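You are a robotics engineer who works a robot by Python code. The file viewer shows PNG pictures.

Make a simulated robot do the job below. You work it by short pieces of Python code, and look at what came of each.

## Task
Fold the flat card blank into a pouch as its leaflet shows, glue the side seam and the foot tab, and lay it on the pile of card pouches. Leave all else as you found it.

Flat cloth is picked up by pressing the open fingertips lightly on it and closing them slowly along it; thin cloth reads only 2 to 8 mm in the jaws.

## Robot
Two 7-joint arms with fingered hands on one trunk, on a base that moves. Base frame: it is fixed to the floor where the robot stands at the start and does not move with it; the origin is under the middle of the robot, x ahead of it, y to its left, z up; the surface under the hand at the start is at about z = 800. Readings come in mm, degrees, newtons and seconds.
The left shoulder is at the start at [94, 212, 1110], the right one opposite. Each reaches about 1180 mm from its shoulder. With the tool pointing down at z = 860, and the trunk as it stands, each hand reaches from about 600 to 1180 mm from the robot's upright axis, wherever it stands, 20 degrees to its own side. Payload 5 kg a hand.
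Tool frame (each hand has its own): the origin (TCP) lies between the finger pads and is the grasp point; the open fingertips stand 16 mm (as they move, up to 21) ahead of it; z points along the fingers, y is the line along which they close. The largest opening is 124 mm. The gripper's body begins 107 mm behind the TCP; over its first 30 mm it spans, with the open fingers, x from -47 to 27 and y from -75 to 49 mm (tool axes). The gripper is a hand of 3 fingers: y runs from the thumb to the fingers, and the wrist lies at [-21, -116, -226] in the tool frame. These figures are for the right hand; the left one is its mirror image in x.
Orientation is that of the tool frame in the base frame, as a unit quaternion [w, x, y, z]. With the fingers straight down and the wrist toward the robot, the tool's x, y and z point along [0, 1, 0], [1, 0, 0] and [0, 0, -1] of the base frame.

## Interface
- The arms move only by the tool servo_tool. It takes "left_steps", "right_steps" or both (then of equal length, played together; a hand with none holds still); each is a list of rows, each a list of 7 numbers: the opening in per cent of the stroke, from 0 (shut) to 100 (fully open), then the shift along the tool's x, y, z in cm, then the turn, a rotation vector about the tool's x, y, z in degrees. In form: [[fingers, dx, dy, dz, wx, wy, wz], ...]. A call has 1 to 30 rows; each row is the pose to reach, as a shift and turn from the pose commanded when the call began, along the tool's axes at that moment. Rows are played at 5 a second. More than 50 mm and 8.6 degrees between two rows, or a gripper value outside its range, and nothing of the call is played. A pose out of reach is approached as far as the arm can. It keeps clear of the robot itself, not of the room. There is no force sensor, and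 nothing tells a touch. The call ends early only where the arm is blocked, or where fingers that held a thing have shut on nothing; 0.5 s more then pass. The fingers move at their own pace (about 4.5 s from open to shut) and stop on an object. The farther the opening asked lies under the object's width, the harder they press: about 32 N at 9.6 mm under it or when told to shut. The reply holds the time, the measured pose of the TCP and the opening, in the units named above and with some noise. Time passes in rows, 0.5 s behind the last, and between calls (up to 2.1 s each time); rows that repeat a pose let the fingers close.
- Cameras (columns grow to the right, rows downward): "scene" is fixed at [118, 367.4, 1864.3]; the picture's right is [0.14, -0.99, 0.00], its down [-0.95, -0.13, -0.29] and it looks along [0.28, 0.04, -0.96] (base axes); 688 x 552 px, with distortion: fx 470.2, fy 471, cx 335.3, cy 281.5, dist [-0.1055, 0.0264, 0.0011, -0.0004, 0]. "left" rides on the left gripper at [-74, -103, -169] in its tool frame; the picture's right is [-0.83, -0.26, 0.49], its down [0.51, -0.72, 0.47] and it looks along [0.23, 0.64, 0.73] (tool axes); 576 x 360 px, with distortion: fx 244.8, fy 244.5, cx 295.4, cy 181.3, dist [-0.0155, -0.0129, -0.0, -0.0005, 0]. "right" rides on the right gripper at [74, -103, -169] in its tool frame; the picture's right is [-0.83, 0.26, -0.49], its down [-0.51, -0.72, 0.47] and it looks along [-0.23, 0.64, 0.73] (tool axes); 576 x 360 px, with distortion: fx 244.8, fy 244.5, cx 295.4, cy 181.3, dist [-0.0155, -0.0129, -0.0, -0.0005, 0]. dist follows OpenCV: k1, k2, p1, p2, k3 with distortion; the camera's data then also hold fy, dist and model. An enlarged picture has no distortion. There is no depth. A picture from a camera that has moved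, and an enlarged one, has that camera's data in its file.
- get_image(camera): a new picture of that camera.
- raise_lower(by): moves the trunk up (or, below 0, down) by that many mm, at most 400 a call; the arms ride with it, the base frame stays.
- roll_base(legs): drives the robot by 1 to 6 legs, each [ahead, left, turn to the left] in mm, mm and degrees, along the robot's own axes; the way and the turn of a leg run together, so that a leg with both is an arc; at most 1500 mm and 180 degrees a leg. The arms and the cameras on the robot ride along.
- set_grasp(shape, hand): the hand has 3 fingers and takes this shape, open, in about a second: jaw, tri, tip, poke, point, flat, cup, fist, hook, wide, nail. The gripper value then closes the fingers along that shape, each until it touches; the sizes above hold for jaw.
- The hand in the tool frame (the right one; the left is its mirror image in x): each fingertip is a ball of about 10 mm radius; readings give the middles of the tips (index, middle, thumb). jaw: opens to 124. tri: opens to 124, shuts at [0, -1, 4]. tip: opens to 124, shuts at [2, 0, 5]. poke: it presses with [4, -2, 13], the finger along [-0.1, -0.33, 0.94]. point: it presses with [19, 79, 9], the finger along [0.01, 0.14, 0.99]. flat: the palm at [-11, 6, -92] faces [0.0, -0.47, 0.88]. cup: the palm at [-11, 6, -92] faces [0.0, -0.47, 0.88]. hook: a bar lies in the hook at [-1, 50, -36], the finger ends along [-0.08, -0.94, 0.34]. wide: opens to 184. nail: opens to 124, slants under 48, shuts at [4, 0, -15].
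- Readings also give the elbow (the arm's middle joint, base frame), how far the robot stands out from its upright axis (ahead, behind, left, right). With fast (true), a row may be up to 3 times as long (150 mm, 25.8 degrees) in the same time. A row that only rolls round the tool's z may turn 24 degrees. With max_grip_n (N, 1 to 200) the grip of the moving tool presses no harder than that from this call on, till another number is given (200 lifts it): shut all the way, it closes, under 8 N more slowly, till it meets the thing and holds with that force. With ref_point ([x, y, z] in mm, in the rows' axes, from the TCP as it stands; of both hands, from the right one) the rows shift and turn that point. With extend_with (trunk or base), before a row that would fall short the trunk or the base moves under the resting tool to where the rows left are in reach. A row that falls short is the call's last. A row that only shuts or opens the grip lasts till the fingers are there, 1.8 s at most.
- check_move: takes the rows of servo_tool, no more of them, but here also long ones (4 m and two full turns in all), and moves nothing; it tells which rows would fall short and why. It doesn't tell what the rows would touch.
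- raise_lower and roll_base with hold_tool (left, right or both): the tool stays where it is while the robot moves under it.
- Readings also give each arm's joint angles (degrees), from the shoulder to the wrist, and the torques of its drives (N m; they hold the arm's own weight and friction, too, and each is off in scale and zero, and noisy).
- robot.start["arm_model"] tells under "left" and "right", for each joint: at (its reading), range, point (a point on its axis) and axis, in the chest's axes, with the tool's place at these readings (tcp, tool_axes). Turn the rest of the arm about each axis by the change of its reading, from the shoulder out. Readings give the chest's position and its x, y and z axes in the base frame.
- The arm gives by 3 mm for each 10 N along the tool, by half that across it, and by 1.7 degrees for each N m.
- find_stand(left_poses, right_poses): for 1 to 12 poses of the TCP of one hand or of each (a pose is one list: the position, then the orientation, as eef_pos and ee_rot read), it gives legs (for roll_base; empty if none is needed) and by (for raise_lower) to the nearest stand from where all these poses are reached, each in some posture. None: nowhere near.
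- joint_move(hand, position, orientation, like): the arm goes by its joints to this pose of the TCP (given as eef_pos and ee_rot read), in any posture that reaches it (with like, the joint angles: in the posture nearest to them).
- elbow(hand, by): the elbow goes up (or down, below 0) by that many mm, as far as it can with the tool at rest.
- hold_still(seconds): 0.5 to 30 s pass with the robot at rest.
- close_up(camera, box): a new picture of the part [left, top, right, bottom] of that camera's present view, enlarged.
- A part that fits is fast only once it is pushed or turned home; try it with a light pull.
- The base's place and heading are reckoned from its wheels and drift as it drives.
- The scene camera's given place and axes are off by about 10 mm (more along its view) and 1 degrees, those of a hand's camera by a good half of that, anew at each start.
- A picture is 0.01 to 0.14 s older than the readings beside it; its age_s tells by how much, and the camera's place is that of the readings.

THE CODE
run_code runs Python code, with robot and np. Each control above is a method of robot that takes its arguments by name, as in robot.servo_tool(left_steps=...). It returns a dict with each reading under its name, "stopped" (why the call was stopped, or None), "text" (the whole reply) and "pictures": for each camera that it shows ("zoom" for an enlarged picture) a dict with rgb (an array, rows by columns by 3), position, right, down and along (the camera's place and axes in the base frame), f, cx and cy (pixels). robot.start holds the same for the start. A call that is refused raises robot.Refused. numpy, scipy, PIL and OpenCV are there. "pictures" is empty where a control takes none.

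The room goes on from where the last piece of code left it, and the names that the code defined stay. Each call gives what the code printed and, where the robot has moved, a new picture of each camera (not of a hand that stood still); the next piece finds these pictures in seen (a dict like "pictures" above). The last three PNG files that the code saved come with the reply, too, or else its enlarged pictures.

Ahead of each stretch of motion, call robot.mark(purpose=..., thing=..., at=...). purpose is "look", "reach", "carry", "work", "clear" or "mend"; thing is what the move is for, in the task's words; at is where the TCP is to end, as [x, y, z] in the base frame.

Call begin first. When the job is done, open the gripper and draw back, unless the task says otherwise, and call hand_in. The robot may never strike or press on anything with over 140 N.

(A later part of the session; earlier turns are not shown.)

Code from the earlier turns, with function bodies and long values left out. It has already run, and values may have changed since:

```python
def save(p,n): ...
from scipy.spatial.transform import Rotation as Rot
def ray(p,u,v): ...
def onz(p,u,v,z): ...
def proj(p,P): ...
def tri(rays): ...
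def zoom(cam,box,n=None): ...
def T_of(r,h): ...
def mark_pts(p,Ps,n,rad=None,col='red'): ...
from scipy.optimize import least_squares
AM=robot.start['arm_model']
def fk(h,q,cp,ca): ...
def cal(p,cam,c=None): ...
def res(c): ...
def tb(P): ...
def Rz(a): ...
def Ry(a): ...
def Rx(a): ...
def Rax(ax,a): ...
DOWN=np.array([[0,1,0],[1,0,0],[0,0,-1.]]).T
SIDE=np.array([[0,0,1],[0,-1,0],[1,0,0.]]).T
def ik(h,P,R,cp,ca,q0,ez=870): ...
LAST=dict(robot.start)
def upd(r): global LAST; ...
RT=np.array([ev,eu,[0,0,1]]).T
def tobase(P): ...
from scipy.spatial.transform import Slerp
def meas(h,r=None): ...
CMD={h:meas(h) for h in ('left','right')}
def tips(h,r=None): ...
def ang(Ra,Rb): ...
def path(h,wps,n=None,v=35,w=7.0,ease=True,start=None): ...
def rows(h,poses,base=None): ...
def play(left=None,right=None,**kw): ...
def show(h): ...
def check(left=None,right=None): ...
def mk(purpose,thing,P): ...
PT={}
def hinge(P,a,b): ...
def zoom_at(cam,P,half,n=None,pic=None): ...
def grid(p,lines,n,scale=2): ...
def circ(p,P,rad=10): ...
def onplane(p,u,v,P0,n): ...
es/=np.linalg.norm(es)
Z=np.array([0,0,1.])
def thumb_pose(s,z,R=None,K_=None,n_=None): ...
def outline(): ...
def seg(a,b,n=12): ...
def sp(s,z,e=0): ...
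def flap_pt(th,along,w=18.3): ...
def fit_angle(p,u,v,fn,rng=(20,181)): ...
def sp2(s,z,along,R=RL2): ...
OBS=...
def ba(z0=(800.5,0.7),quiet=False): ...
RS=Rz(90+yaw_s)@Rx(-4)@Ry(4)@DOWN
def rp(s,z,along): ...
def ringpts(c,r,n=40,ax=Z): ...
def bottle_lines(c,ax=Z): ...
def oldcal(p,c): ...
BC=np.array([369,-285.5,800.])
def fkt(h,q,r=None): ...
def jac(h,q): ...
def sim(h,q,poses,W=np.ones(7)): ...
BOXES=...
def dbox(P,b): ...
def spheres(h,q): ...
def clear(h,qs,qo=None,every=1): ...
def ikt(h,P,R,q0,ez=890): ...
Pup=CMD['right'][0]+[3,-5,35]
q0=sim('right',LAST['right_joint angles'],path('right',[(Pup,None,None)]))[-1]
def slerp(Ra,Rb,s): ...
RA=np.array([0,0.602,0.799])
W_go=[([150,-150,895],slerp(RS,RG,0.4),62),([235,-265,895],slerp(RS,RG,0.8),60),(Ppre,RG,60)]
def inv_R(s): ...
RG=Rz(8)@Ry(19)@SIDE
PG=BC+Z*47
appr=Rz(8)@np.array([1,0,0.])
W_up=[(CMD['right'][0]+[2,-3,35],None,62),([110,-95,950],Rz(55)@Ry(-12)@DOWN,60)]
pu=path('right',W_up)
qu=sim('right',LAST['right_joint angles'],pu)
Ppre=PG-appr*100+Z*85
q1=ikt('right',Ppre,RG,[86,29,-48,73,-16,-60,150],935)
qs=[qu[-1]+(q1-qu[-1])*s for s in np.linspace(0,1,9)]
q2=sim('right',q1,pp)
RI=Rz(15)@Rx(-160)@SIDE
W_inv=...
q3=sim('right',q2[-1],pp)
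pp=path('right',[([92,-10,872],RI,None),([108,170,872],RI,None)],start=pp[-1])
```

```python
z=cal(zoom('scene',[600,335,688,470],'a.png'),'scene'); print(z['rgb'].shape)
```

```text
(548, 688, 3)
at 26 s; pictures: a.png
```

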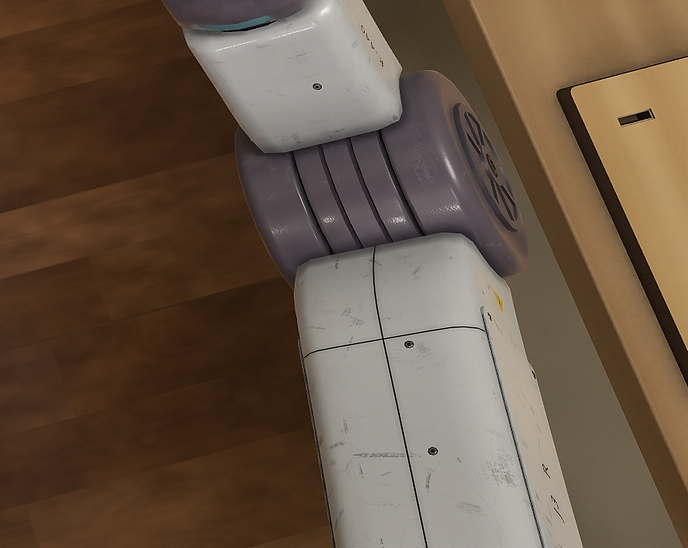

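```python
def quat(R):
    x,y,z_,w=Rot.from_matrix(RT@R).as_quat(); return [float(w),float(x),float(y),float(z_)]
def jmove(h,P,R,like):
    r=upd(robot.joint_move(hand=h,position=[float(x) for x in tobase(P)],orientation=quat(R),like=[float(x) for x in like]))
    CMD[h]=(np.array(P,float),R); print({k:v for k,v in r.items() if k not in robot.start}); show(h); return r
mk('reach','glue bottle',PG)
r=play([sp2(1,12,18),sp2(1,17,19),sp2(1,21,19)],pu)
z=cal(zoom('scene',[340,235,445,319]),'scene'); grid(z,[([flap_pt(a,240.6)],'red') for a in (120,135,150,165,180)],'a.png',1)
z=zoom_at('left',PT['D']+es*30,60); grid(z,[([flap_pt(a,240.6)],'red') for a in (120,135,150,165,180)]+[([PT['D']],'lime')],'b.png',1)
z=zoom_at('right',PT['B']-es*30,60,'c.png')
```

```text
left t 28.0 P [113.  209.3 810.5] err [ 1.4 -1.4  0.7] rot err 0.1 gap 44.3 tips [[-2.9, 31.7, -15.2], [13.4, -3.8, -56.2], [-3.6, -32.0, -16.0]] 
   q [71.0, 36.3, -30.9, 105.2, 45.1, -61.5, 45.8] tq [35.67, 10.55, 13.88, 12.48, 0.04, 1.61, 0.09] elbow [-370.2  569.6  807.6]
right t 28.0 P [109.5 -93.9 951.1] err [-0.5  1.1  1.1] rot err 0.2 gap 75.0 tips [[7.7, 47.1, 4.7], [-15.6, 46.9, 5.5], [0.0, -48.7, 2.8]] 
   q [86.0, 34.0, -21.8, 95.3, 73.1, -84.4, -20.8] tq [42.53, 5.91, 16.93, 9.4, 0.33, 1.25, 0.02] elbow [-291.  -375.4  881.5]
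at 28 s; pictures: scene, right, left, a.png, b.png, c.png
```

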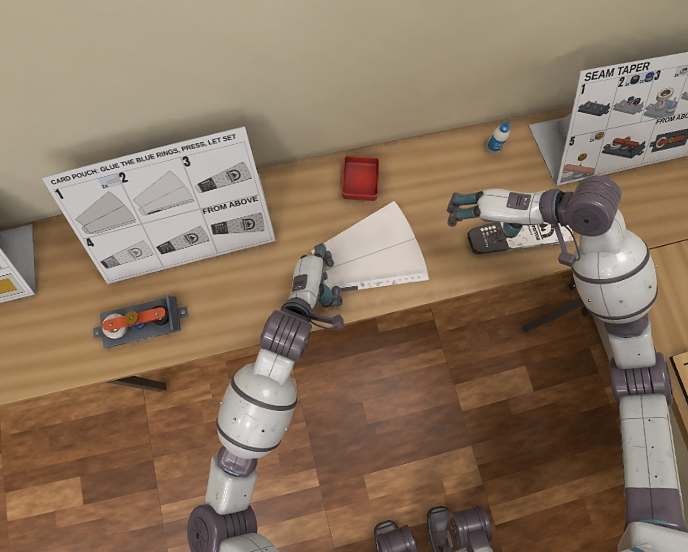

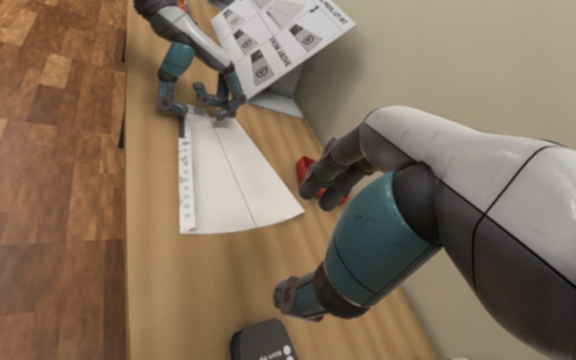

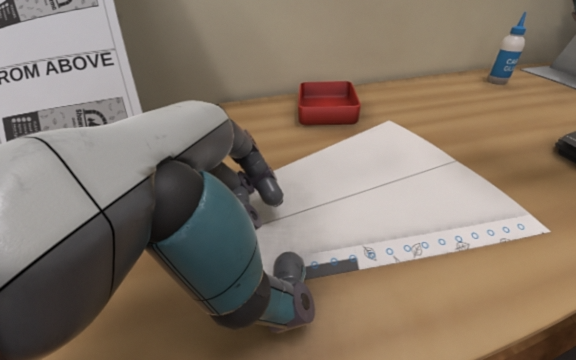

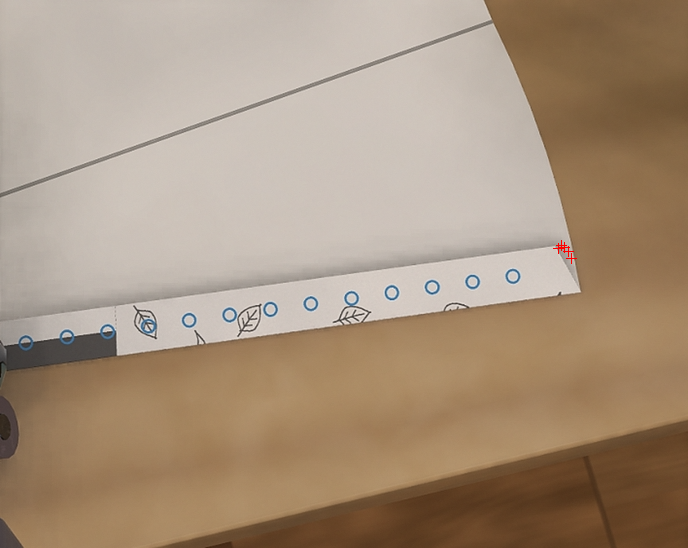

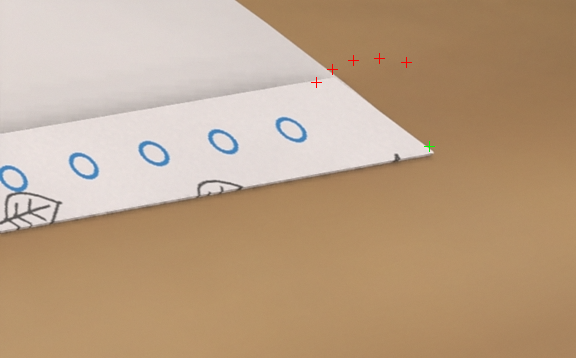

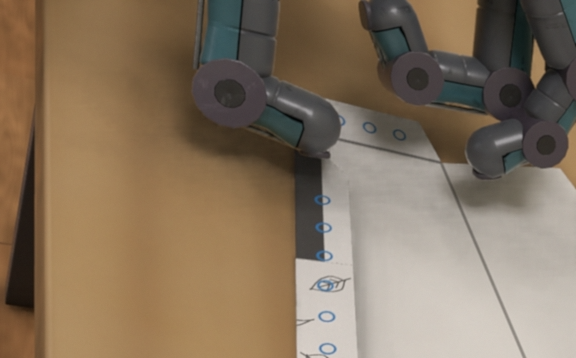

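```python
CAMT={'left':([-74,-103,-169],[-0.83,-0.26,0.49],[0.51,-0.72,0.47],[0.23,0.64,0.73]),'right':([74,-103,-169],[-0.83,0.26,-0.49],[-0.51,-0.72,0.47],[-0.23,0.64,0.73])}
def vcam(h,P,R):
    c=CAMT[h]; return dict(position=tobase(P+R@np.array(c[0])),right=RT@R@c[1],down=RT@R@c[2],along=RT@R@c[3],f=244.8,cx=295.4,cy=181.3)
nz=RI@RG.T@Z
qtab=sim('right',q3[-1],path('right',[(PT['r1']-nz*77,RI,None)],start=(np.array([92,-10,895.]),RI,30)))[-1]; clear('right',[qtab])
for P,R in [([105,400,845],Rz(-25)@Rx(-30)@Ry(-12)@DOWN),([110,390,845],Rz(-30)@Rx(-25)@Ry(-20)@DOWN),([100,390,840],Rz(-20)@Rx(-35)@Ry(-15)@DOWN)]:
    c=vcam('left',np.array(P),R); print(tb(c['position']),[proj(c,tobase(PT[k])).round() for k in ('D','s0','B','r1','r3')],proj(c,tobase(PT['s0']+Z*30)).round())
    ql=sim('left',LAST['left_joint angles'],path('left',[(P,R,None)]))[-1]; clear('left',[ql],[qtab])
```

```text
0 [101.  31. -90.  96. -72. -28.  66.] elb [-232. -333.  938.] -16 cam-table | -31 knuck-thb
[ -14.8  464.6 1006.6] [array([537., 146.]), array([522., 147.]), array([424., 206.]), array([390., 190.]), array([407., 200.])] [533. 128.]
0 [ 72.  49. -22.  90.  87. -63.   2.] elb [-407.  655.  875.] 44 knuck-leaf1 | 126 knuck-knuck
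[-31.3 454.4 988.3] [array([542., 138.]), array([526., 141.]), array([427., 208.]), array([391., 195.]), array([409., 204.])] [533. 121.]
0 [ 70.  50. -22.  93.  87. -55.  -4.] elb [-420.  659.  869.] 48 knuck-leaf1 | 114 knuck-knuck
[-28.5 455.6 994.3] [array([551., 182.]), array([535., 181.]), array([422., 225.]), array([390., 205.]), array([405., 217.])] [548. 163.]
0 [ 67.  50. -20.  94.  85. -56.  10.] elb [-432.  659.  858.] 52 knuck-leaf1 | 124 knuck-knuck
at 28 s; pictures: none, as the robot has not moved
```

```python
RLW=Rz(-30)@Rx(-25)@Ry(-20)@DOWN; PLW=np.array([110,390,845.])
mk('clear','card blank',PLW)
r=play(left=path('left',[(CMD['left'][0]+[0,12,22],None,None),(PLW,RLW,None)]))
mk('reach','glue bottle',PG)
r=jmove('right',Ppre,RG,q1)
p=cal(robot.get_image(camera='right')['pictures']['right'],'right')
PROF=[(0,18.5),(11,18.5),(59,18.5),(71,18.5),(87,11.5),(97,11.5),(101,4.8),(124,1.6)]
grid(p,bottle_lines(BC),'a.png',2)
```

```text
left t 29.9 P [112.2 388.9 844.1] err [ 2.2 -1.1 -0.9] rot err 0.2 gap 44.3 tips [[-2.9, 31.7, -15.2], [13.4, -3.8, -56.2], [-3.6, -32.0, -16.0]] 
   q [69.9, 49.2, -21.6, 92.5, 87.0, -55.9, -4.2] tq [34.19, 19.63, 15.26, 11.45, 1.03, 1.31, 0.18] elbow [-418.1  652.5  865.1]
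{}
right t 34.4 P [ 269.5 -299.2  932.9] err [-0.5  0.2  0.9] rot err 0.2 gap 74.9 tips [[7.7, 47.1, 4.7], [-15.6, 46.9, 5.5], [0.0, -48.7, 2.8]] 
   q [87.7, 46.4, -50.8, 93.9, -4.2, -71.6, 150.7] tq [42.06, 7.34, 21.57, 8.3, -1.92, 0.29, 0.13] elbow [-335.8 -446.7  914.8]
at 34 s; pictures: scene, right, left, a.png
```

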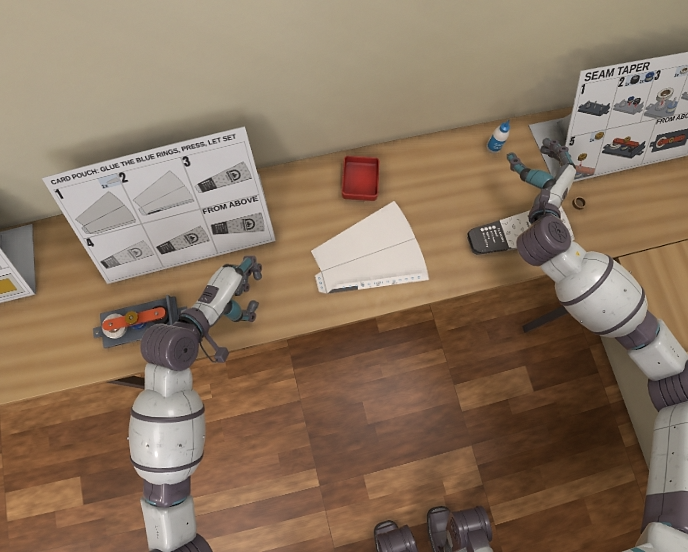

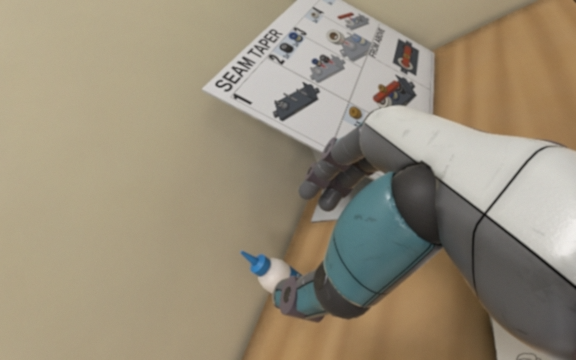

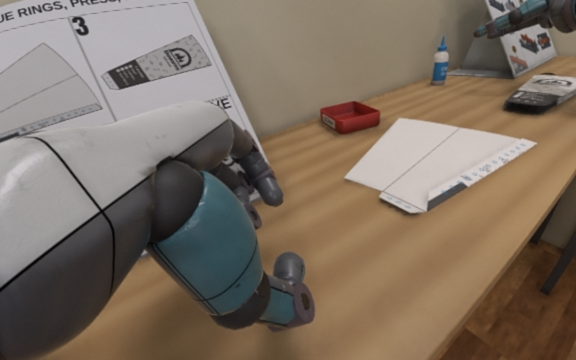

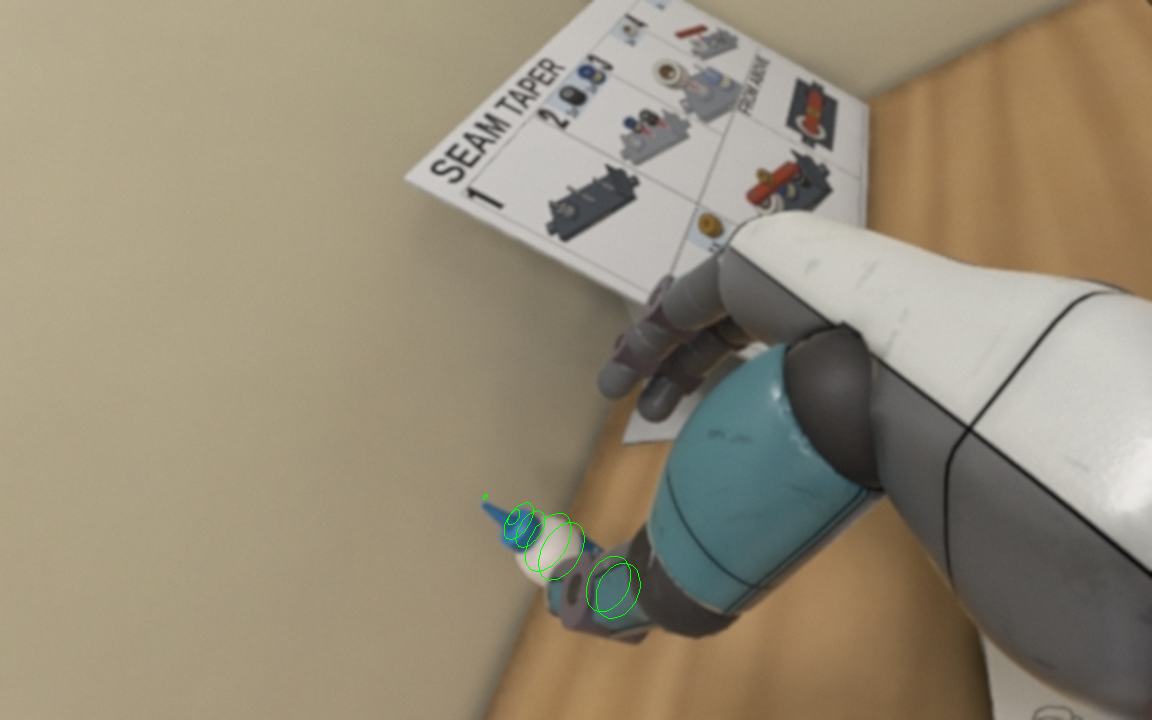

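```python
rn=zoom('right',[220,235,316,295],'a.png'); ln=zoom('left',[392,30,488,90],'b.png'); l7=zoom('left',[335,105,543,235],'c.png'); R7=LAST
```

```text
at 34 s; pictures: a.png, b.png, c.png
```

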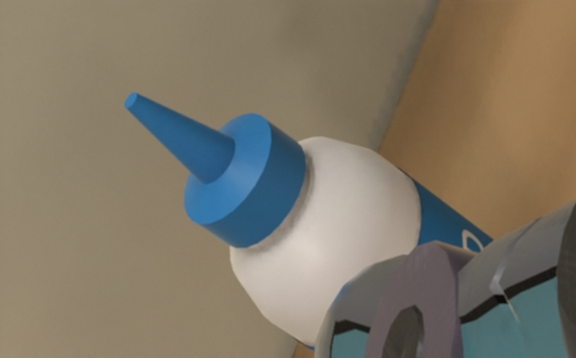

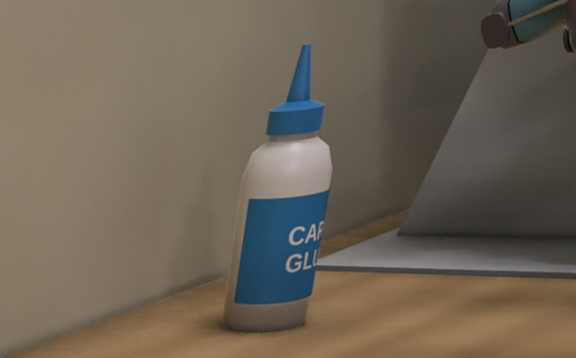

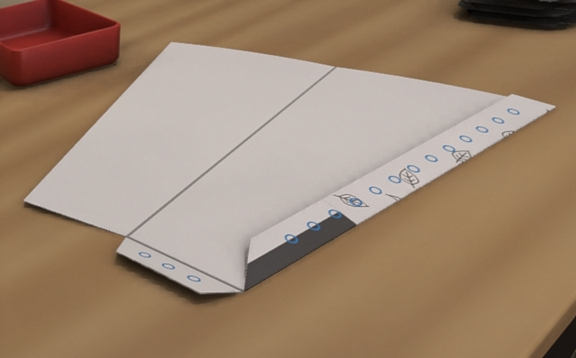

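```python
OBS+=[(rn,'right',0,dict(N=(131,100.5))),(ln,'left',0,dict(N=(306.5,44)))]
ba(); print()
print(tb(onz(cal(zoom('scene',[472,115,526,158]),'scene'),262,418,800)))
```

```text
scene [9.75, -0.47, -10.21, -0.19, 0.28, -0.39]
left [3.47, -0.62, 5.8, 0.07, -0.05, -0.52]
right [-4.78, -0.76, 1.97, -0.06, 0.03, -0.16]
drift [-3.1  0.1 -0. ] zt 800.1550296129977 rms 0.3546077361255266 max 1.6569835719914006
[[ 0.3 -0.   0.3  0.   0.1 -0. ]
 [-0.   0.1 -0.  -0.1 -0.1 -0. ]
 [-0.  -0.2  0.1  0.1  0.  -0.1]
 [ 0.2 -0.2  0.2  0.   0.2 -0.1]
 [-0.3 -0.2 -0.3  0.  -0.1 -0. ]
 [-0.2  0.  -0.  -0.  -0.1  0. ]
 [ 0.2 -0.3  0.3  0.2  0.  -0. ]
 [-0.6 -0.3 -0.1  0.1 -0.2 -0. ]
 [-0.1 -0.5  0.1  0.2 -0.   0.1]
 [-0.1 -0.   0.1 -0.  -0.1 -0.1]]
A [134.6 235.8 800.1]; B [ 77.6 234.8 800.2]; C [165.2  -8.6 800.1]; D [ 55.3 -10.4 800.2]; E [272.2  16.6 807.1]; F1 [ 57.7 210.3 804.4]; F2 [ 38.5  -1.9 804.5]; G [189.9 248.9 803.9]; N [ 367.9 -283.   925.1]; T1 [126.2 253.3 804.6]; T2 [ 85.3 252.7 804.4]; r1 [117.9 244.5 802.3]; r2 [106.  244.3 802.3]; r3 [ 93.9 244.2 802.3]; s0 [ 66.4  13.1 802.1]; s1 [ 67.8  28.1 802. ]; s2 [ 69.2  43.  802. ]; s3 [ 70.6  58.1 802.1]; s4 [ 71.9  73.1 802.2]; 
[ 368.8 -284.2  800. ]
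at 34 s; pictures: 122_zoom.png
```

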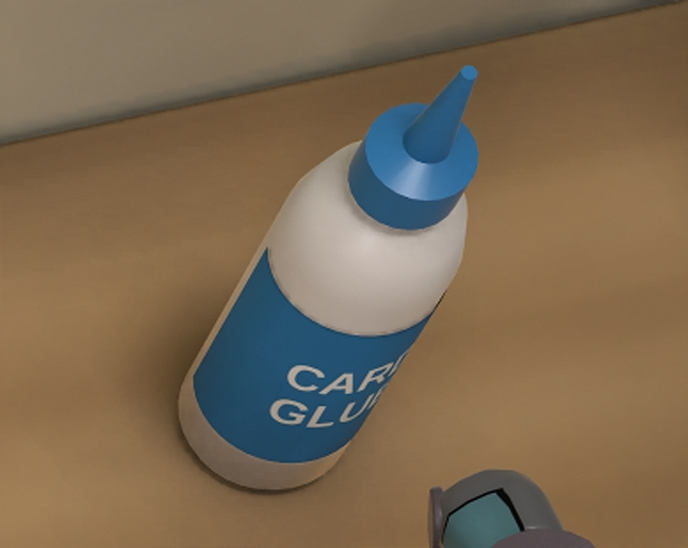

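```python
BC=np.array([368.2,-283.2,800.])
RG=Rz(8)@Ry(17)@Rx(3)@SIDE; PG=BC+Z*47-appr*2.3
pp=path('right',[(PG-appr*52+Z*18,RG,46),(PG,RG,43)],v=28)
q2=sim('right',LAST['right_joint angles'],pp); clear('right',q2,every=2)
r=play(right=pp)
p=cal(r['pictures']['right'],'right'); grid(p,bottle_lines(BC),'a.png',2)
z=zoom('scene',[470,105,620,300],'b.png')
z=zoom('left',[416,10,576,110],'c.png')
```

```text
0 [ 87.  46. -51.  92.  -5. -70. 152.] elb [-333. -444.  910.] 26 knuck-leaf2 | 548 wrist-knuck
2 [ 86.  41. -52.  85.  -9. -66. 157.] elb [-318. -416.  891.] 32 knuck-leaf2 | 534 wrist-knuck
4 [ 88.  36. -53.  74. -11. -61. 158.] elb [-288. -378.  888.] 15 f2-table | 523 wrist-knuck
5 [ 90.  34. -53.  71. -12. -59. 158.] elb [-278. -366.  890.] 11 f2-table | 520 wrist-knuck
right t 36.1 P [ 366.2 -283.3  845. ] err [ 0.3  0.3 -2. ] rot err 0.3 gap 53.0 tips [[7.8, 36.2, 5.9], [-15.0, 36.0, 5.8], [0.8, -36.9, 4.2]] 
   q [87.6, 32.8, -48.5, 70.9, -13.5, -59.1, 155.1] tq [46.66, 7.09, 19.58, 12.34, -2.06, 0.26, 0.18] elbow [-281.9 -360.1  878.3]
Traceback (most recent call last):
  File "code45", line 6, in <module>
    p=cal(r['pictures']['right'],'right'); grid(p,bottle_lines(BC),'a.png',2)
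          ~~~~~~~~~~~~~^^^^^^^^^
KeyError: 'right'
at 36 s; pictures: scene, right
```

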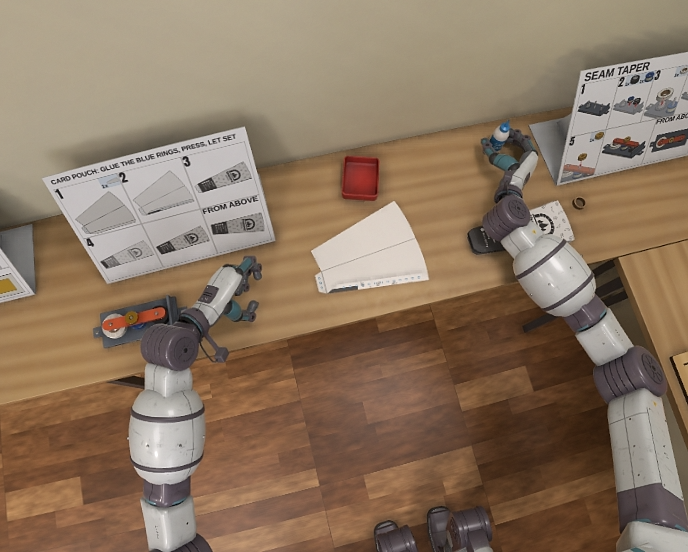

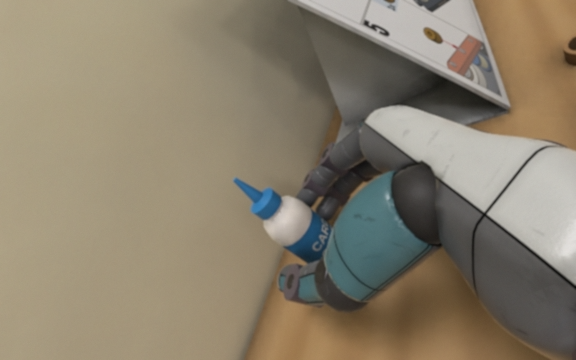

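```python
clear('right',[np.array(LAST['right_joint angles'])])
z=cal(zoom('right',[200,170,408,300]),'right'); grid(z,bottle_lines(BC)+[(circ(z,t),'red') for t in tips('right')],'a.png',1)
z=zoom('scene',[470,112,555,180],'b.png')
z=zoom('left',[400,10,576,120],'c.png'); print([((t-BC)@appr).round(1) for t in tips('right')],tips('right'))
```

```text
0 [ 88.  33. -48.  71. -14. -59. 155.] elb [-281. -358.  876.] 6 f2-table | 520 wrist-knuck
[np.float64(5.4), np.float64(-1.4), np.float64(2.9)] [[ 378.6 -318.4  849. ]
 [ 371.7 -318.1  827.3]
 [ 365.9 -246.1  846.3]]
at 36 s; pictures: a.png, b.png, c.png
```

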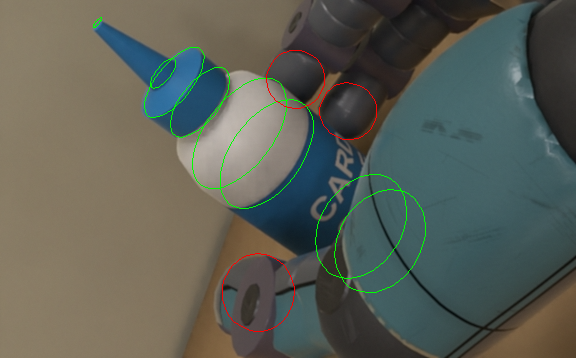

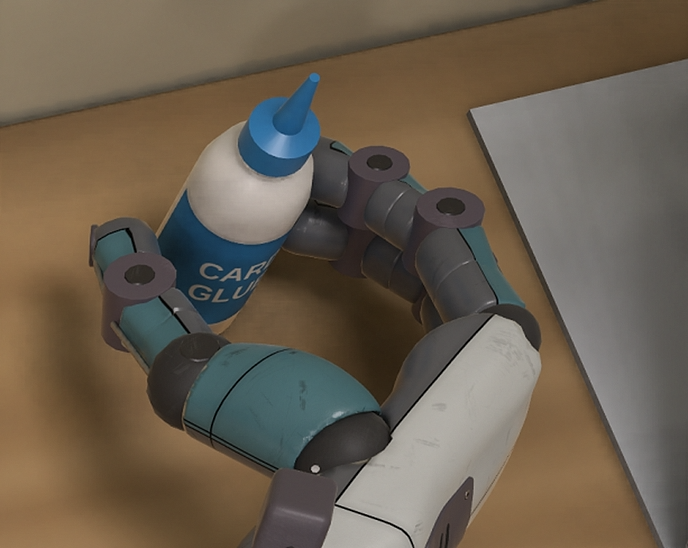

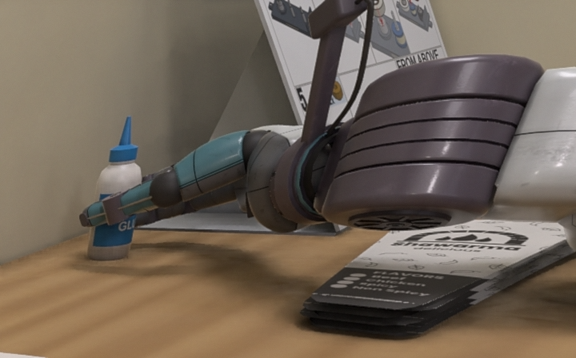

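```python
PGc=PG+Z*2
r=play(right=[(PGc,RG,0)]*7,max_grip_n=5)
if LAST['right_finger_gap']>40:
    r=play(right=[(PGc,RG,0)]*5)
Rgr=LAST
z=cal(zoom('right',[200,170,408,300]),'right'); grid(z,bottle_lines(BC)+[(circ(z,t),'red') for t in tips('right')],'a.png',1)
if 30<LAST['right_finger_gap']<40:
    mk('carry','glue bottle',[92,-10,895])
    r=play(right=path('right',[(PGc+Z*50-appr*10,RG,None)],n=4))
    z=cal(zoom('right',[200,170,408,300]),'right'); grid(z,bottle_lines(BC+Z*50-appr*10),'b.png',1)
```

```text
right t 37.7 P [ 365.1 -284.2  848.9] err [-0.8 -0.7 -0.1] rot err 0.3 gap 32.5 tips [[8.4, 23.8, 5.2], [-15.2, 25.8, 4.9], [0.2, -29.0, 2.8]] 
   q [87.7, 32.8, -48.4, 71.1, -13.5, -59.3, 154.9] tq [45.17, 5.86, 17.62, 11.7, -1.61, 0.45, -0.02] elbow [-280.1 -356.7  878.3]
right t 39.0 P [ 355.  -286.3  898.5] err [-1.  -1.4 -0.5] rot err 0.3 gap 33.1 tips [[8.4, 23.8, 5.2], [-15.2, 25.8, 4.9], [0.2, -29.0, 2.8]] 
   q [89.5, 35.0, -47.9, 76.0, -9.7, -63.1, 151.5] tq [47.04, 5.72, 19.54, 11.18, -2.13, 0.49, 0.0] elbow [-279.8 -372.9  894.9]
at 39 s; pictures: scene, right, a.png, b.png
```

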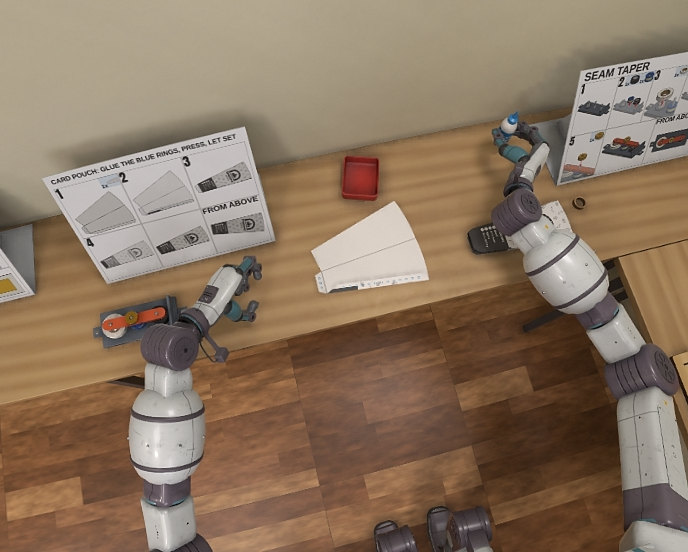

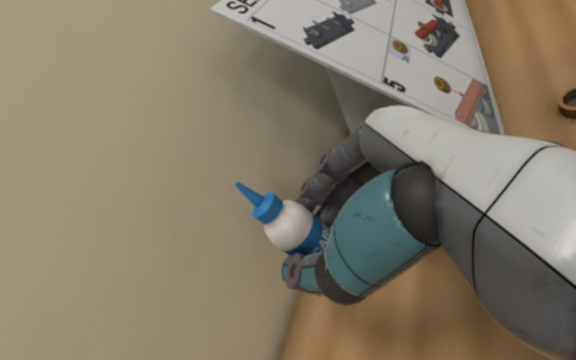

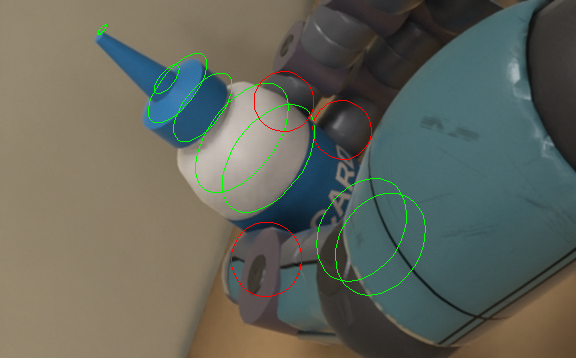

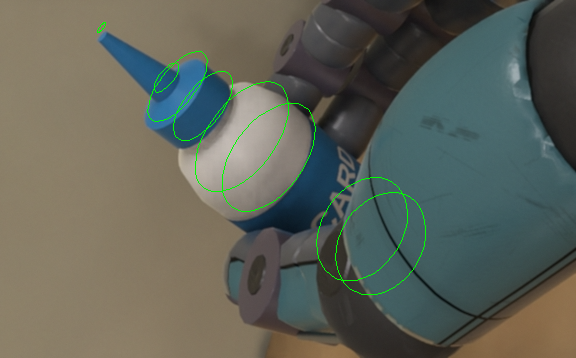

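```python
BOXES['box']=([-700,-900,800],[-255,-530,812]); BOXES['pile']=([60,-400,800],[180,-133,822]); BOXES['table2']=([-2000,-2000,765],[0,-498,800]); BOXES['leaf2']=([225,-830,800],[420,-412,1100])
NZ=RG.T@(BC+Z*125-PGc)+[0,-2.5,0]; print(NZ)
s7=cal(zoom('scene',[305,222,440,330],'a.png'),'scene')
for psi,pit,rol in [(-10,5,-180),(-15,5,-180),(-20,5,-180),(-10,0,-170)]:
    RI=Rz(psi)@Ry(pit)@Rx(rol)@SIDE; Pe=PT['s0']+Z*25-RI@NZ
    W_inv=[([290,-245,955],Rz(6)@Ry(15)@Rx(-25)@SIDE,None),([205,-150,972],Rz(0)@Ry(12)@Rx(-80)@SIDE,None),([130,-55,950],Rz(psi/2)@Ry(8)@Rx(-135)@SIDE,None),(Pe,RI,None)]
    pp=path('right',W_inv); print(psi,pit,rol,len(pp),Pe,RI@RG.T@Z*100)
    q3=sim('right',LAST['right_joint angles'],pp); clear('right',q3,every=7)
    pq=path('right',[(PT['s0']+Z*3-RI@NZ,RI,None),(PT['s0']+es*182+Z*3-RI@NZ,RI,None),(PT['r1']+Z*2-RI@NZ,RI,None)],start=pp[-1]); clear('right',sim('right',q3[-1],pq),every=4)
```

```text
[ 73.3  -6.3 -20. ]
-10 5 -180 27 [ 93.4  14.7 898.4] [-37.7   1.6 -92.6]
0 [ 89.  36. -49.  79. -12. -64. 151.] elb [-286. -382.  894.] 44 knuck-leaf2 | 519 wrist-knuck
7 [ 89.  47. -63.  98. -38. -66. 134.] elb [-332. -449.  918.] 58 elbow-table2 | 459 cam-knuck
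14 [ 94.  53. -77. 109. -55. -58. 105.] elb [-350. -484.  957.] 67 wrist-table | 443 cam-knuck
21 [106.  55. -91. 118. -45. -45.  57.] elb [-339. -493. 1011.] 72 cam-table | 349 knuck-knuck
26 [ 119.   49. -106.  121.  -23.  -48.   20.] elb [-290. -461. 1063.] 78 thb-table | 291 knuck-knuck
0 [ 117.   49. -106.  120.  -26.  -48.   21.] elb [-289. -459. 1051.] 58 thb-table | 292 knuck-knuck
4 [ 116.   34. -105.  115.  -20.  -57.   18.] elb [-217. -361. 1037.] 56 thb-table | 180 knuck-knuck
8 [ 116.   20. -103.  102.  -16.  -57.   17.] elb [-172. -251. 1029.] 37 cam-table | 62 knuck-knuck
-15 5 -180 27 [ 93.5  12.4 898.4] [-37.5   4.9 -92.6]
0 [ 89.  36. -49.  79. -12. -64. 151.] elb [-286. -382.  894.] 44 knuck-leaf2 | 519 wrist-knuck
7 [ 89.  47. -63.  98. -38. -66. 134.] elb [-332. -449.  918.] 58 elbow-table2 | 459 cam-knuck
14 [ 95.  53. -77. 109. -54. -58. 103.] elb [-349. -482.  957.] 68 wrist-table | 440 cam-knuck
21 [106.  54. -91. 119. -42. -49.  53.] elb [-332. -487. 1008.] 74 cam-table | 346 knuck-knuck
26 [ 117.   47. -104.  122.  -20.  -55.   17.] elb [-281. -450. 1054.] 78 thb-table | 288 knuck-knuck
0 [ 115.   47. -104.  121.  -23.  -55.   18.] elb [-280. -448. 1042.] 58 thb-table | 288 knuck-knuck
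4 [ 114.   32. -103.  115.  -18.  -63.   15.] elb [-212. -348. 1025.] 56 thb-table | 176 knuck-knuck
8 [ 114.   18. -101.  101.  -15.  -63.   15.] elb [-170. -236. 1017.] 42 cam-table | 57 knuck-knuck
-20 5 -180 27 [ 93.3  10.  898.4] [-36.9   8.1 -92.6]
0 [ 89.  36. -49.  79. -12. -64. 151.] elb [-286. -382.  894.] 44 knuck-leaf2 | 519 wrist-knuck
7 [ 89.  47. -63.  98. -38. -66. 134.] elb [-332. -449.  918.] 58 elbow-table2 | 459 cam-knuck
14 [ 95.  53. -77. 109. -54. -59. 102.] elb [-347. -481.  956.] 70 wrist-table | 437 cam-knuck
21 [106.  53. -91. 119. -39. -53.  50.] elb [-325. -480. 1004.] 75 cam-table | 342 knuck-knuck
26 [ 116.   45. -102.  122.  -18.  -62.   15.] elb [-271. -437. 1044.] 78 thb-table | 284 knuck-knuck
0 [ 114.   45. -103.  121.  -20.  -62.   16.] elb [-271. -435. 1032.] 58 thb-table | 285 knuck-knuck
4 [ 113.   30. -101.  114.  -17.  -69.   14.] elb [-206. -333. 1014.] 56 thb-table | 172 knuck-knuck
8 [113.  16. -99. 100. -14. -69.  13.] elb [-169. -220. 1005.] 47 cam-table | 53 knuck-knuck
-10 0 -170 26 [ 85.    3.2 900.4] [-26.8  16.6 -94.9]
0 [ 89.  36. -49.  79. -12. -64. 151.] elb [-286. -382.  894.] 44 knuck-leaf2 | 519 wrist-knuck
7 [ 89.  47. -63.  98. -38. -66. 134.] elb [-332. -449.  918.] 58 elbow-table2 | 460 cam-knuck
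14 [ 94.  53. -77. 108. -55. -58. 106.] elb [-350. -483.  956.] 65 wrist-table | 443 cam-knuck
21 [104.  55. -90. 118. -49. -47.  59.] elb [-341. -492. 1001.] 67 cam-table | 352 knuck-knuck
25 [ 109.   51. -100.  121.  -40.  -50.   31.] elb [-313. -473. 1015.] 64 thb-table | 307 knuck-knuck
0 [ 107.   51. -100.  120.  -43.  -50.   32.] elb [-313. -470. 1005.] 44 thb-table | 307 knuck-knuck
4 [ 107.   36. -100.  115.  -36.  -58.   26.] elb [-241. -377.  982.] 42 thb-table | 195 knuck-knuck
8 [108.  22. -98. 102. -33. -59.  24.] elb [-191. -267.  970.] 35 cam-table | 76 knuck-knuck
at 39 s; pictures: a.png
```

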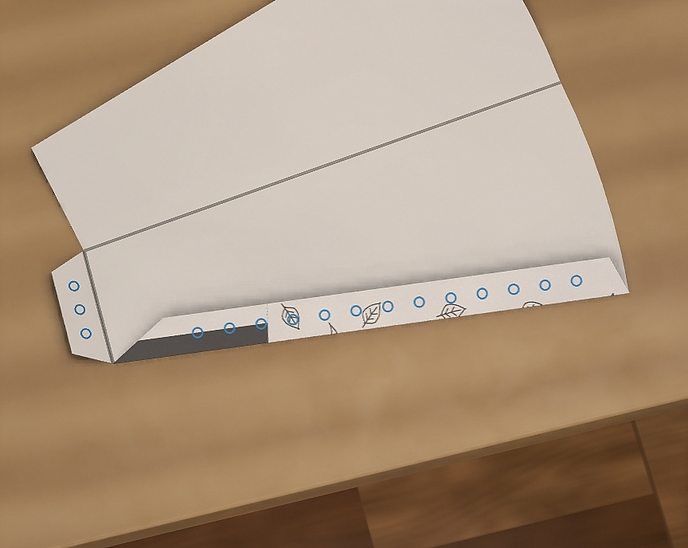

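```python
def ring_centres(p,guess,rad=9):
    im=p['rgb'].astype(float); b=np.clip(im[...,2]-im[...,0]-5,0,None); out=[]
    for u,v in guess:
        for it in range(3):
            yy,xx=np.mgrid[:b.shape[0],:b.shape[1]]; w=b*((xx-u)**2+(yy-v)**2<rad**2); u,v=(w*xx).sum()/w.sum(),(w*yy).sum()/w.sum()
        out.append((u,v))
    return out
g=[(576.5+(197.5-576.5)*i/12,280.5+(332.3-280.5)*i/12) for i in range(13)]
RINGS=np.array([tb(onz(s7,u,v,803.4)) for u,v in ring_centres(s7,g)]); print(RINGS)
TABR=np.array([tb(onz(s7,u,v,802.3)) for u,v in ring_centres(s7,[(85.7,333.7),(79.8,309.5),(73.8,286.2)])]); print(TABR)
CUR={k:tb(onz(s7,u,v,PT[k][2])) for k,(u,v) in dict(A=(85,250.5),B=(113,363),C=(561,82.5),D=(628.5,293),G=(31,147.5)).items()}; print(CUR)
RI=Rz(-8)@Ry(4)@Rx(-180)@SIDE; Pe=RINGS[0]+Z*16-RI@NZ
W_inv=[([290,-245,955],Rz(6)@Ry(15)@Rx(-25)@SIDE,None),([205,-140,968],Rz(0)@Ry(12)@Rx(-80)@SIDE,None),([125,-35,945],Rz(-4)@Ry(8)@Rx(-135)@SIDE,None),(Pe,RI,None)]
mk('carry','glue bottle',Pe)
r=play(right=path('right',W_inv))
def noz(): 
    P,R=meas('right'); return P+R@NZ
def views(P,lines=(),hl=48,hr=48):
    out={}
    for cam,n,hf in [('left','a.png',hl),('right','b.png',hr),('scene','c.png',57)]:
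        z=zoom_at(cam,P,hf); grid(z,list(lines),n,1); out[cam]=z
    return out
V=views(RINGS[0]+Z*8,[([noz()],'red'),([RINGS[0]],'lime'),([RINGS[1]],'lime')]); print(noz())
```

```text
[[ 67.2  14.6 803.4]
 [ 68.6  29.6 803.4]
 [ 70.   44.6 803.4]
 [ 71.3  59.6 803.4]
 [ 72.6  74.6 803.4]
 [ 74.   89.6 803.4]
 [ 75.3 104.6 803.4]
 [ 76.7 119.7 803.4]
 [ 78.  134.7 803.4]
 [ 79.3 149.7 803.4]
 [ 80.6 164.7 803.4]
 [ 81.9 179.7 803.4]
 [ 83.2 194.8 803.4]]
[[ 95.  245.8 802.3]
 [107.1 246.  802.3]
 [119.1 246.1 802.3]]
{'A': array([135.5, 236.9, 800.1]), 'B': array([ 78.6, 236.4, 800.2]), 'C': array([166.3,  -7.2, 800.1]), 'D': array([ 56.4,  -8.8, 800.2]), 'G': array([190.7, 250.8, 803.9])}
right t 44.8 P [ 92.9  18.1 891.1] err [-0.   0.8  0. ] rot err 0.3 gap 32.7 tips [[7.5, 24.7, 6.2], [-16.1, 26.0, 5.1], [0.2, -29.0, 2.8]] 
   q [118.3, 49.4, -106.7, 120.7, -26.9, -46.3, 21.7] tq [37.43, -0.44, 21.91, 4.64, -1.55, -1.04, 0.29] elbow [-290.  -460.9 1057.5]
[ 67.5  15.1 819.3]
at 45 s; pictures: scene, right, a.png, b.png, c.png
```

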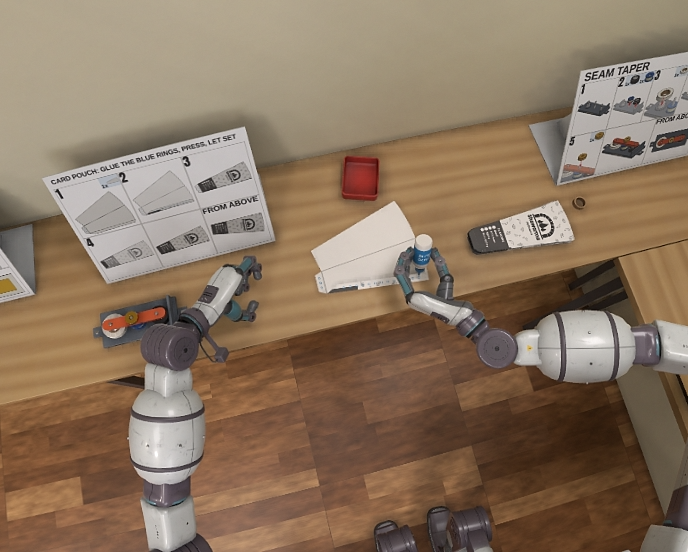

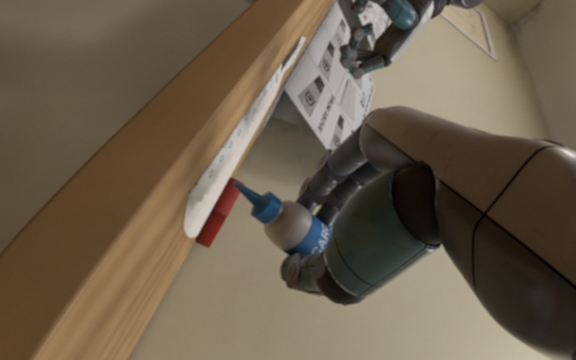

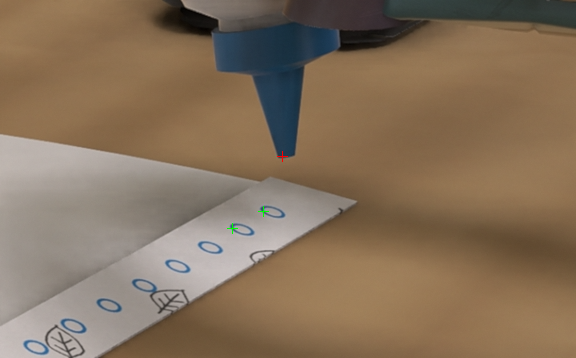

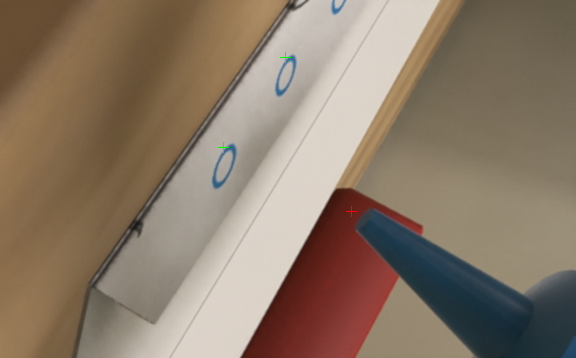

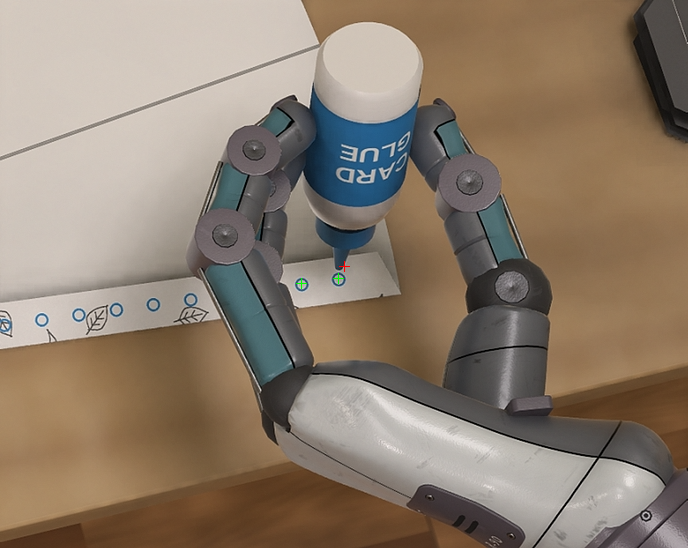

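```python
def rel(V,ref,obs):
    """obs: cam -> (pixel of point, pixel of ref); returns point-ref"""
    def f(d):
        o=[]
        for c,(a,b) in obs.items():
            p=V[c]; sc_=np.linalg.norm(tobase(ref)-p['position'])/p['f']
            o+=list((proj(p,tobase(ref+d))-proj(p,tobase(ref))-(np.array(a)-b))*sc_)
        return o
    s=least_squares(f,np.zeros(3)); print('rel',s.x,'res',s.fun); return s.x
d=rel(V,RINGS[0],dict(left=((286.5,156),(274,211.7)),right=((364,220),(224.3,166)),scene=((339,267),(338.7,280))))
NOFF=CMD['right'][0]-(RINGS[0]+d)
def gp(P,dz=0,g=0): return (np.array(P)+Z*dz+NOFF,RI,g)
mk('work','glue on the blue rings of the side seam',gp(RINGS[12],2)[0])
r=play(right=[gp(RINGS[0],10),gp(RINGS[0],4),gp(RINGS[0],1.8)])
V=views(RINGS[0]+Z*3)
```

```text
rel [ 1.1  2.7 16.5] res [ 0.1  0.1  0.   0.1 -0.1 -0.1]
right t 45.7 P [ 91.3  14.7 875.2] err [-0.5 -0.  -1.2] rot err 0.1 gap 32.8 tips [[8.2, 24.5, 4.9], [-16.1, 26.0, 5.1], [0.2, -29.0, 2.8]] 
   q [116.4, 49.6, -106.3, 120.1, -28.9, -46.0, 22.5] tq [37.97, -1.34, 22.72, 5.73, -1.52, -1.13, 0.08] elbow [-294.1 -463.8 1049.9]
at 46 s; pictures: scene, right, a.png, b.png, c.png
```

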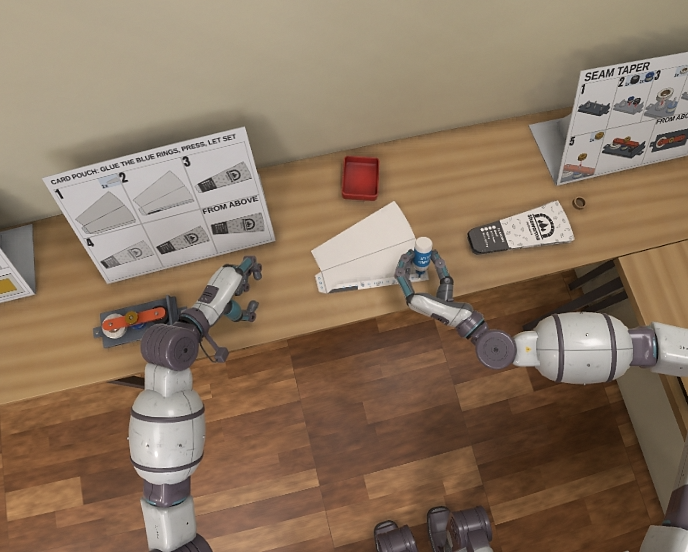

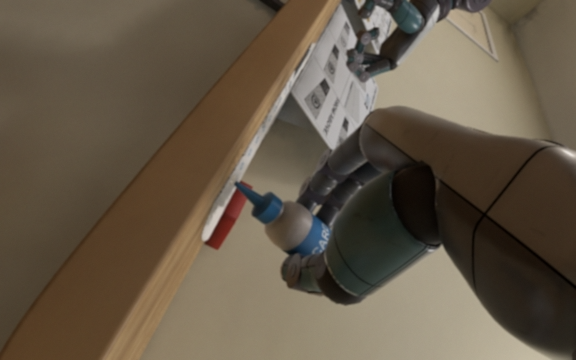

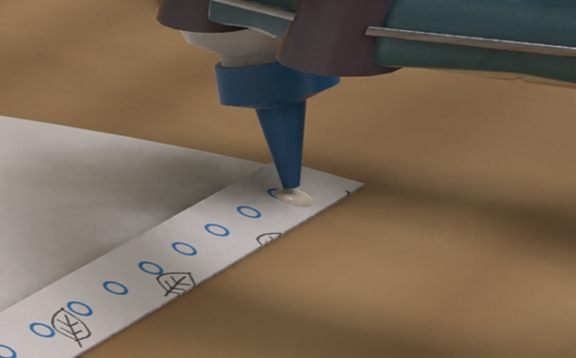

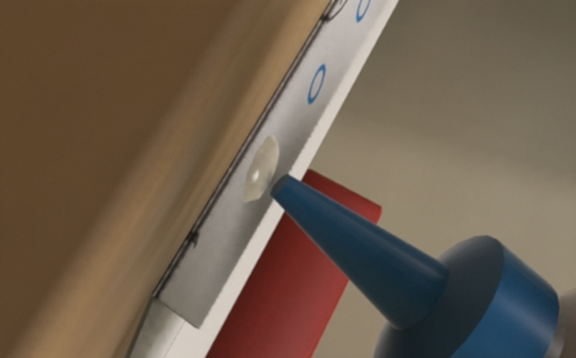

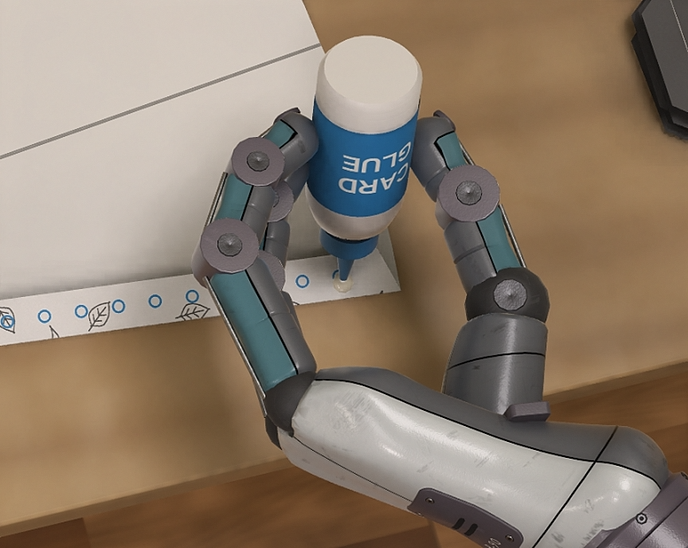

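```python
T_GLUE0=LAST['clock']
NOFF=NOFF+[2.2,0,0.3]
def hop(a,b,h=1.8): return [gp((a+b)/2,h+0.5),gp(b,h),gp(b,h)]
r=play(right=hop(RINGS[0],RINGS[1])+hop(RINGS[1],RINGS[2]))
V=views(RINGS[1]+Z*3)
```

```text
right t 47.3 P [ 96.6  44.9 875.3] err [-0.2  0.2 -1.4] rot err 0.2 gap 32.8 tips [[8.2, 24.5, 4.9], [-16.1, 26.0, 5.1], [0.2, -29.0, 2.8]] 
   q [116.4, 45.8, -106.2, 118.7, -27.1, -48.3, 21.5] tq [38.98, -0.37, 22.35, 5.45, -1.76, -0.87, 0.32] elbow [-273.3 -442.9 1045.2]
at 47 s; pictures: scene, right, a.png, b.png, c.png
```

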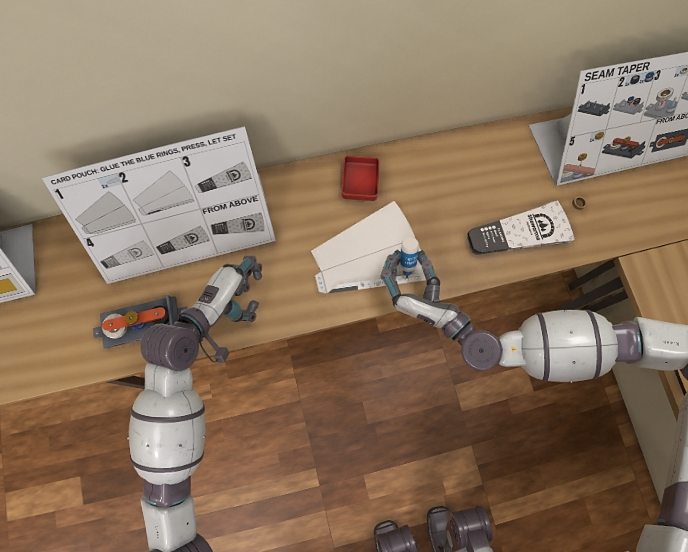

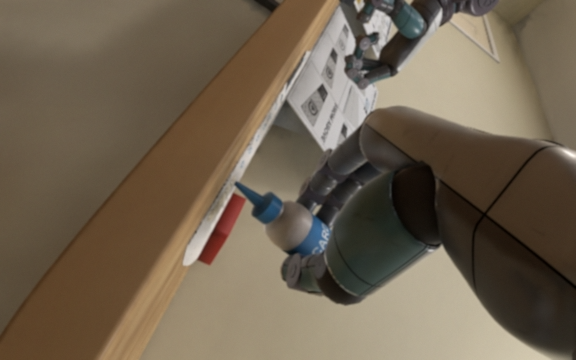

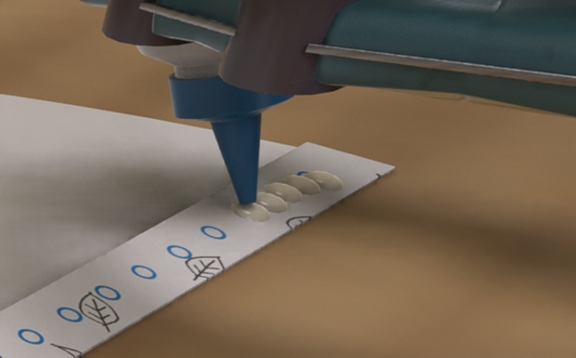

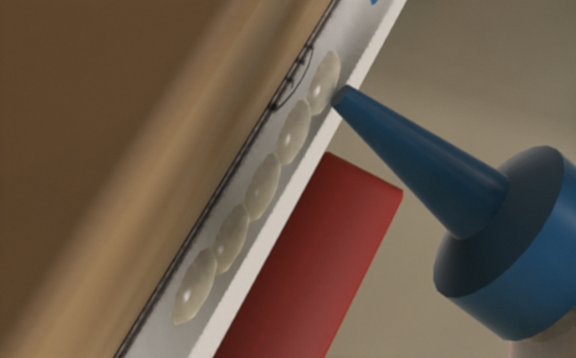

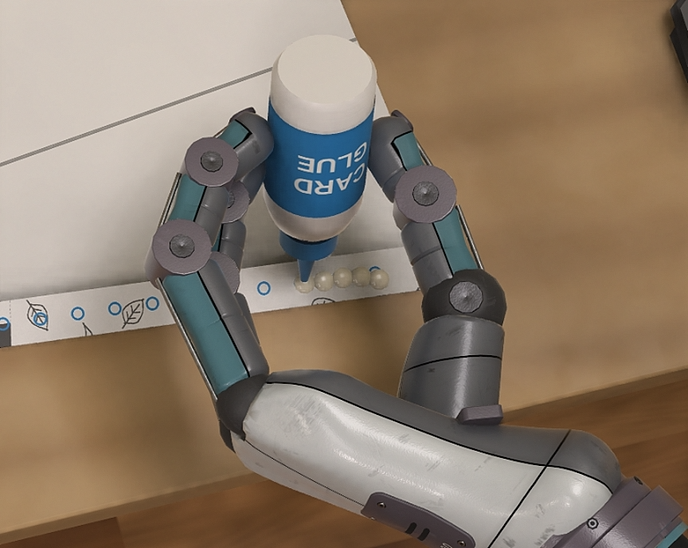

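```python
NOFF=NOFF+[0.5,0,0.2]
pp=[gp(RINGS[2]+(RINGS[12]+es*1.5-RINGS[2])*s,1.8) for s in np.linspace(0,1,21)[1:]]
r=play(right=pp)
V=views(RINGS[8]+Z*3,hl=80,hr=100)
```

```text
right t 51.6 P [110.2 196.9 877.1] err [-0.5  0.5  0.2] rot err 0.2 gap 32.5 tips [[8.2, 24.5, 4.9], [-16.1, 26.0, 5.1], [0.2, -29.0, 2.8]] 
   q [116.3, 27.1, -104.7, 110.1, -19.8, -57.3, 17.7] tq [44.01, -4.25, 24.84, 4.5, -1.56, -0.86, 0.07] elbow [-190.3 -311.3 1034.5]
at 52 s; pictures: scene, right, a.png, b.png, c.png
```

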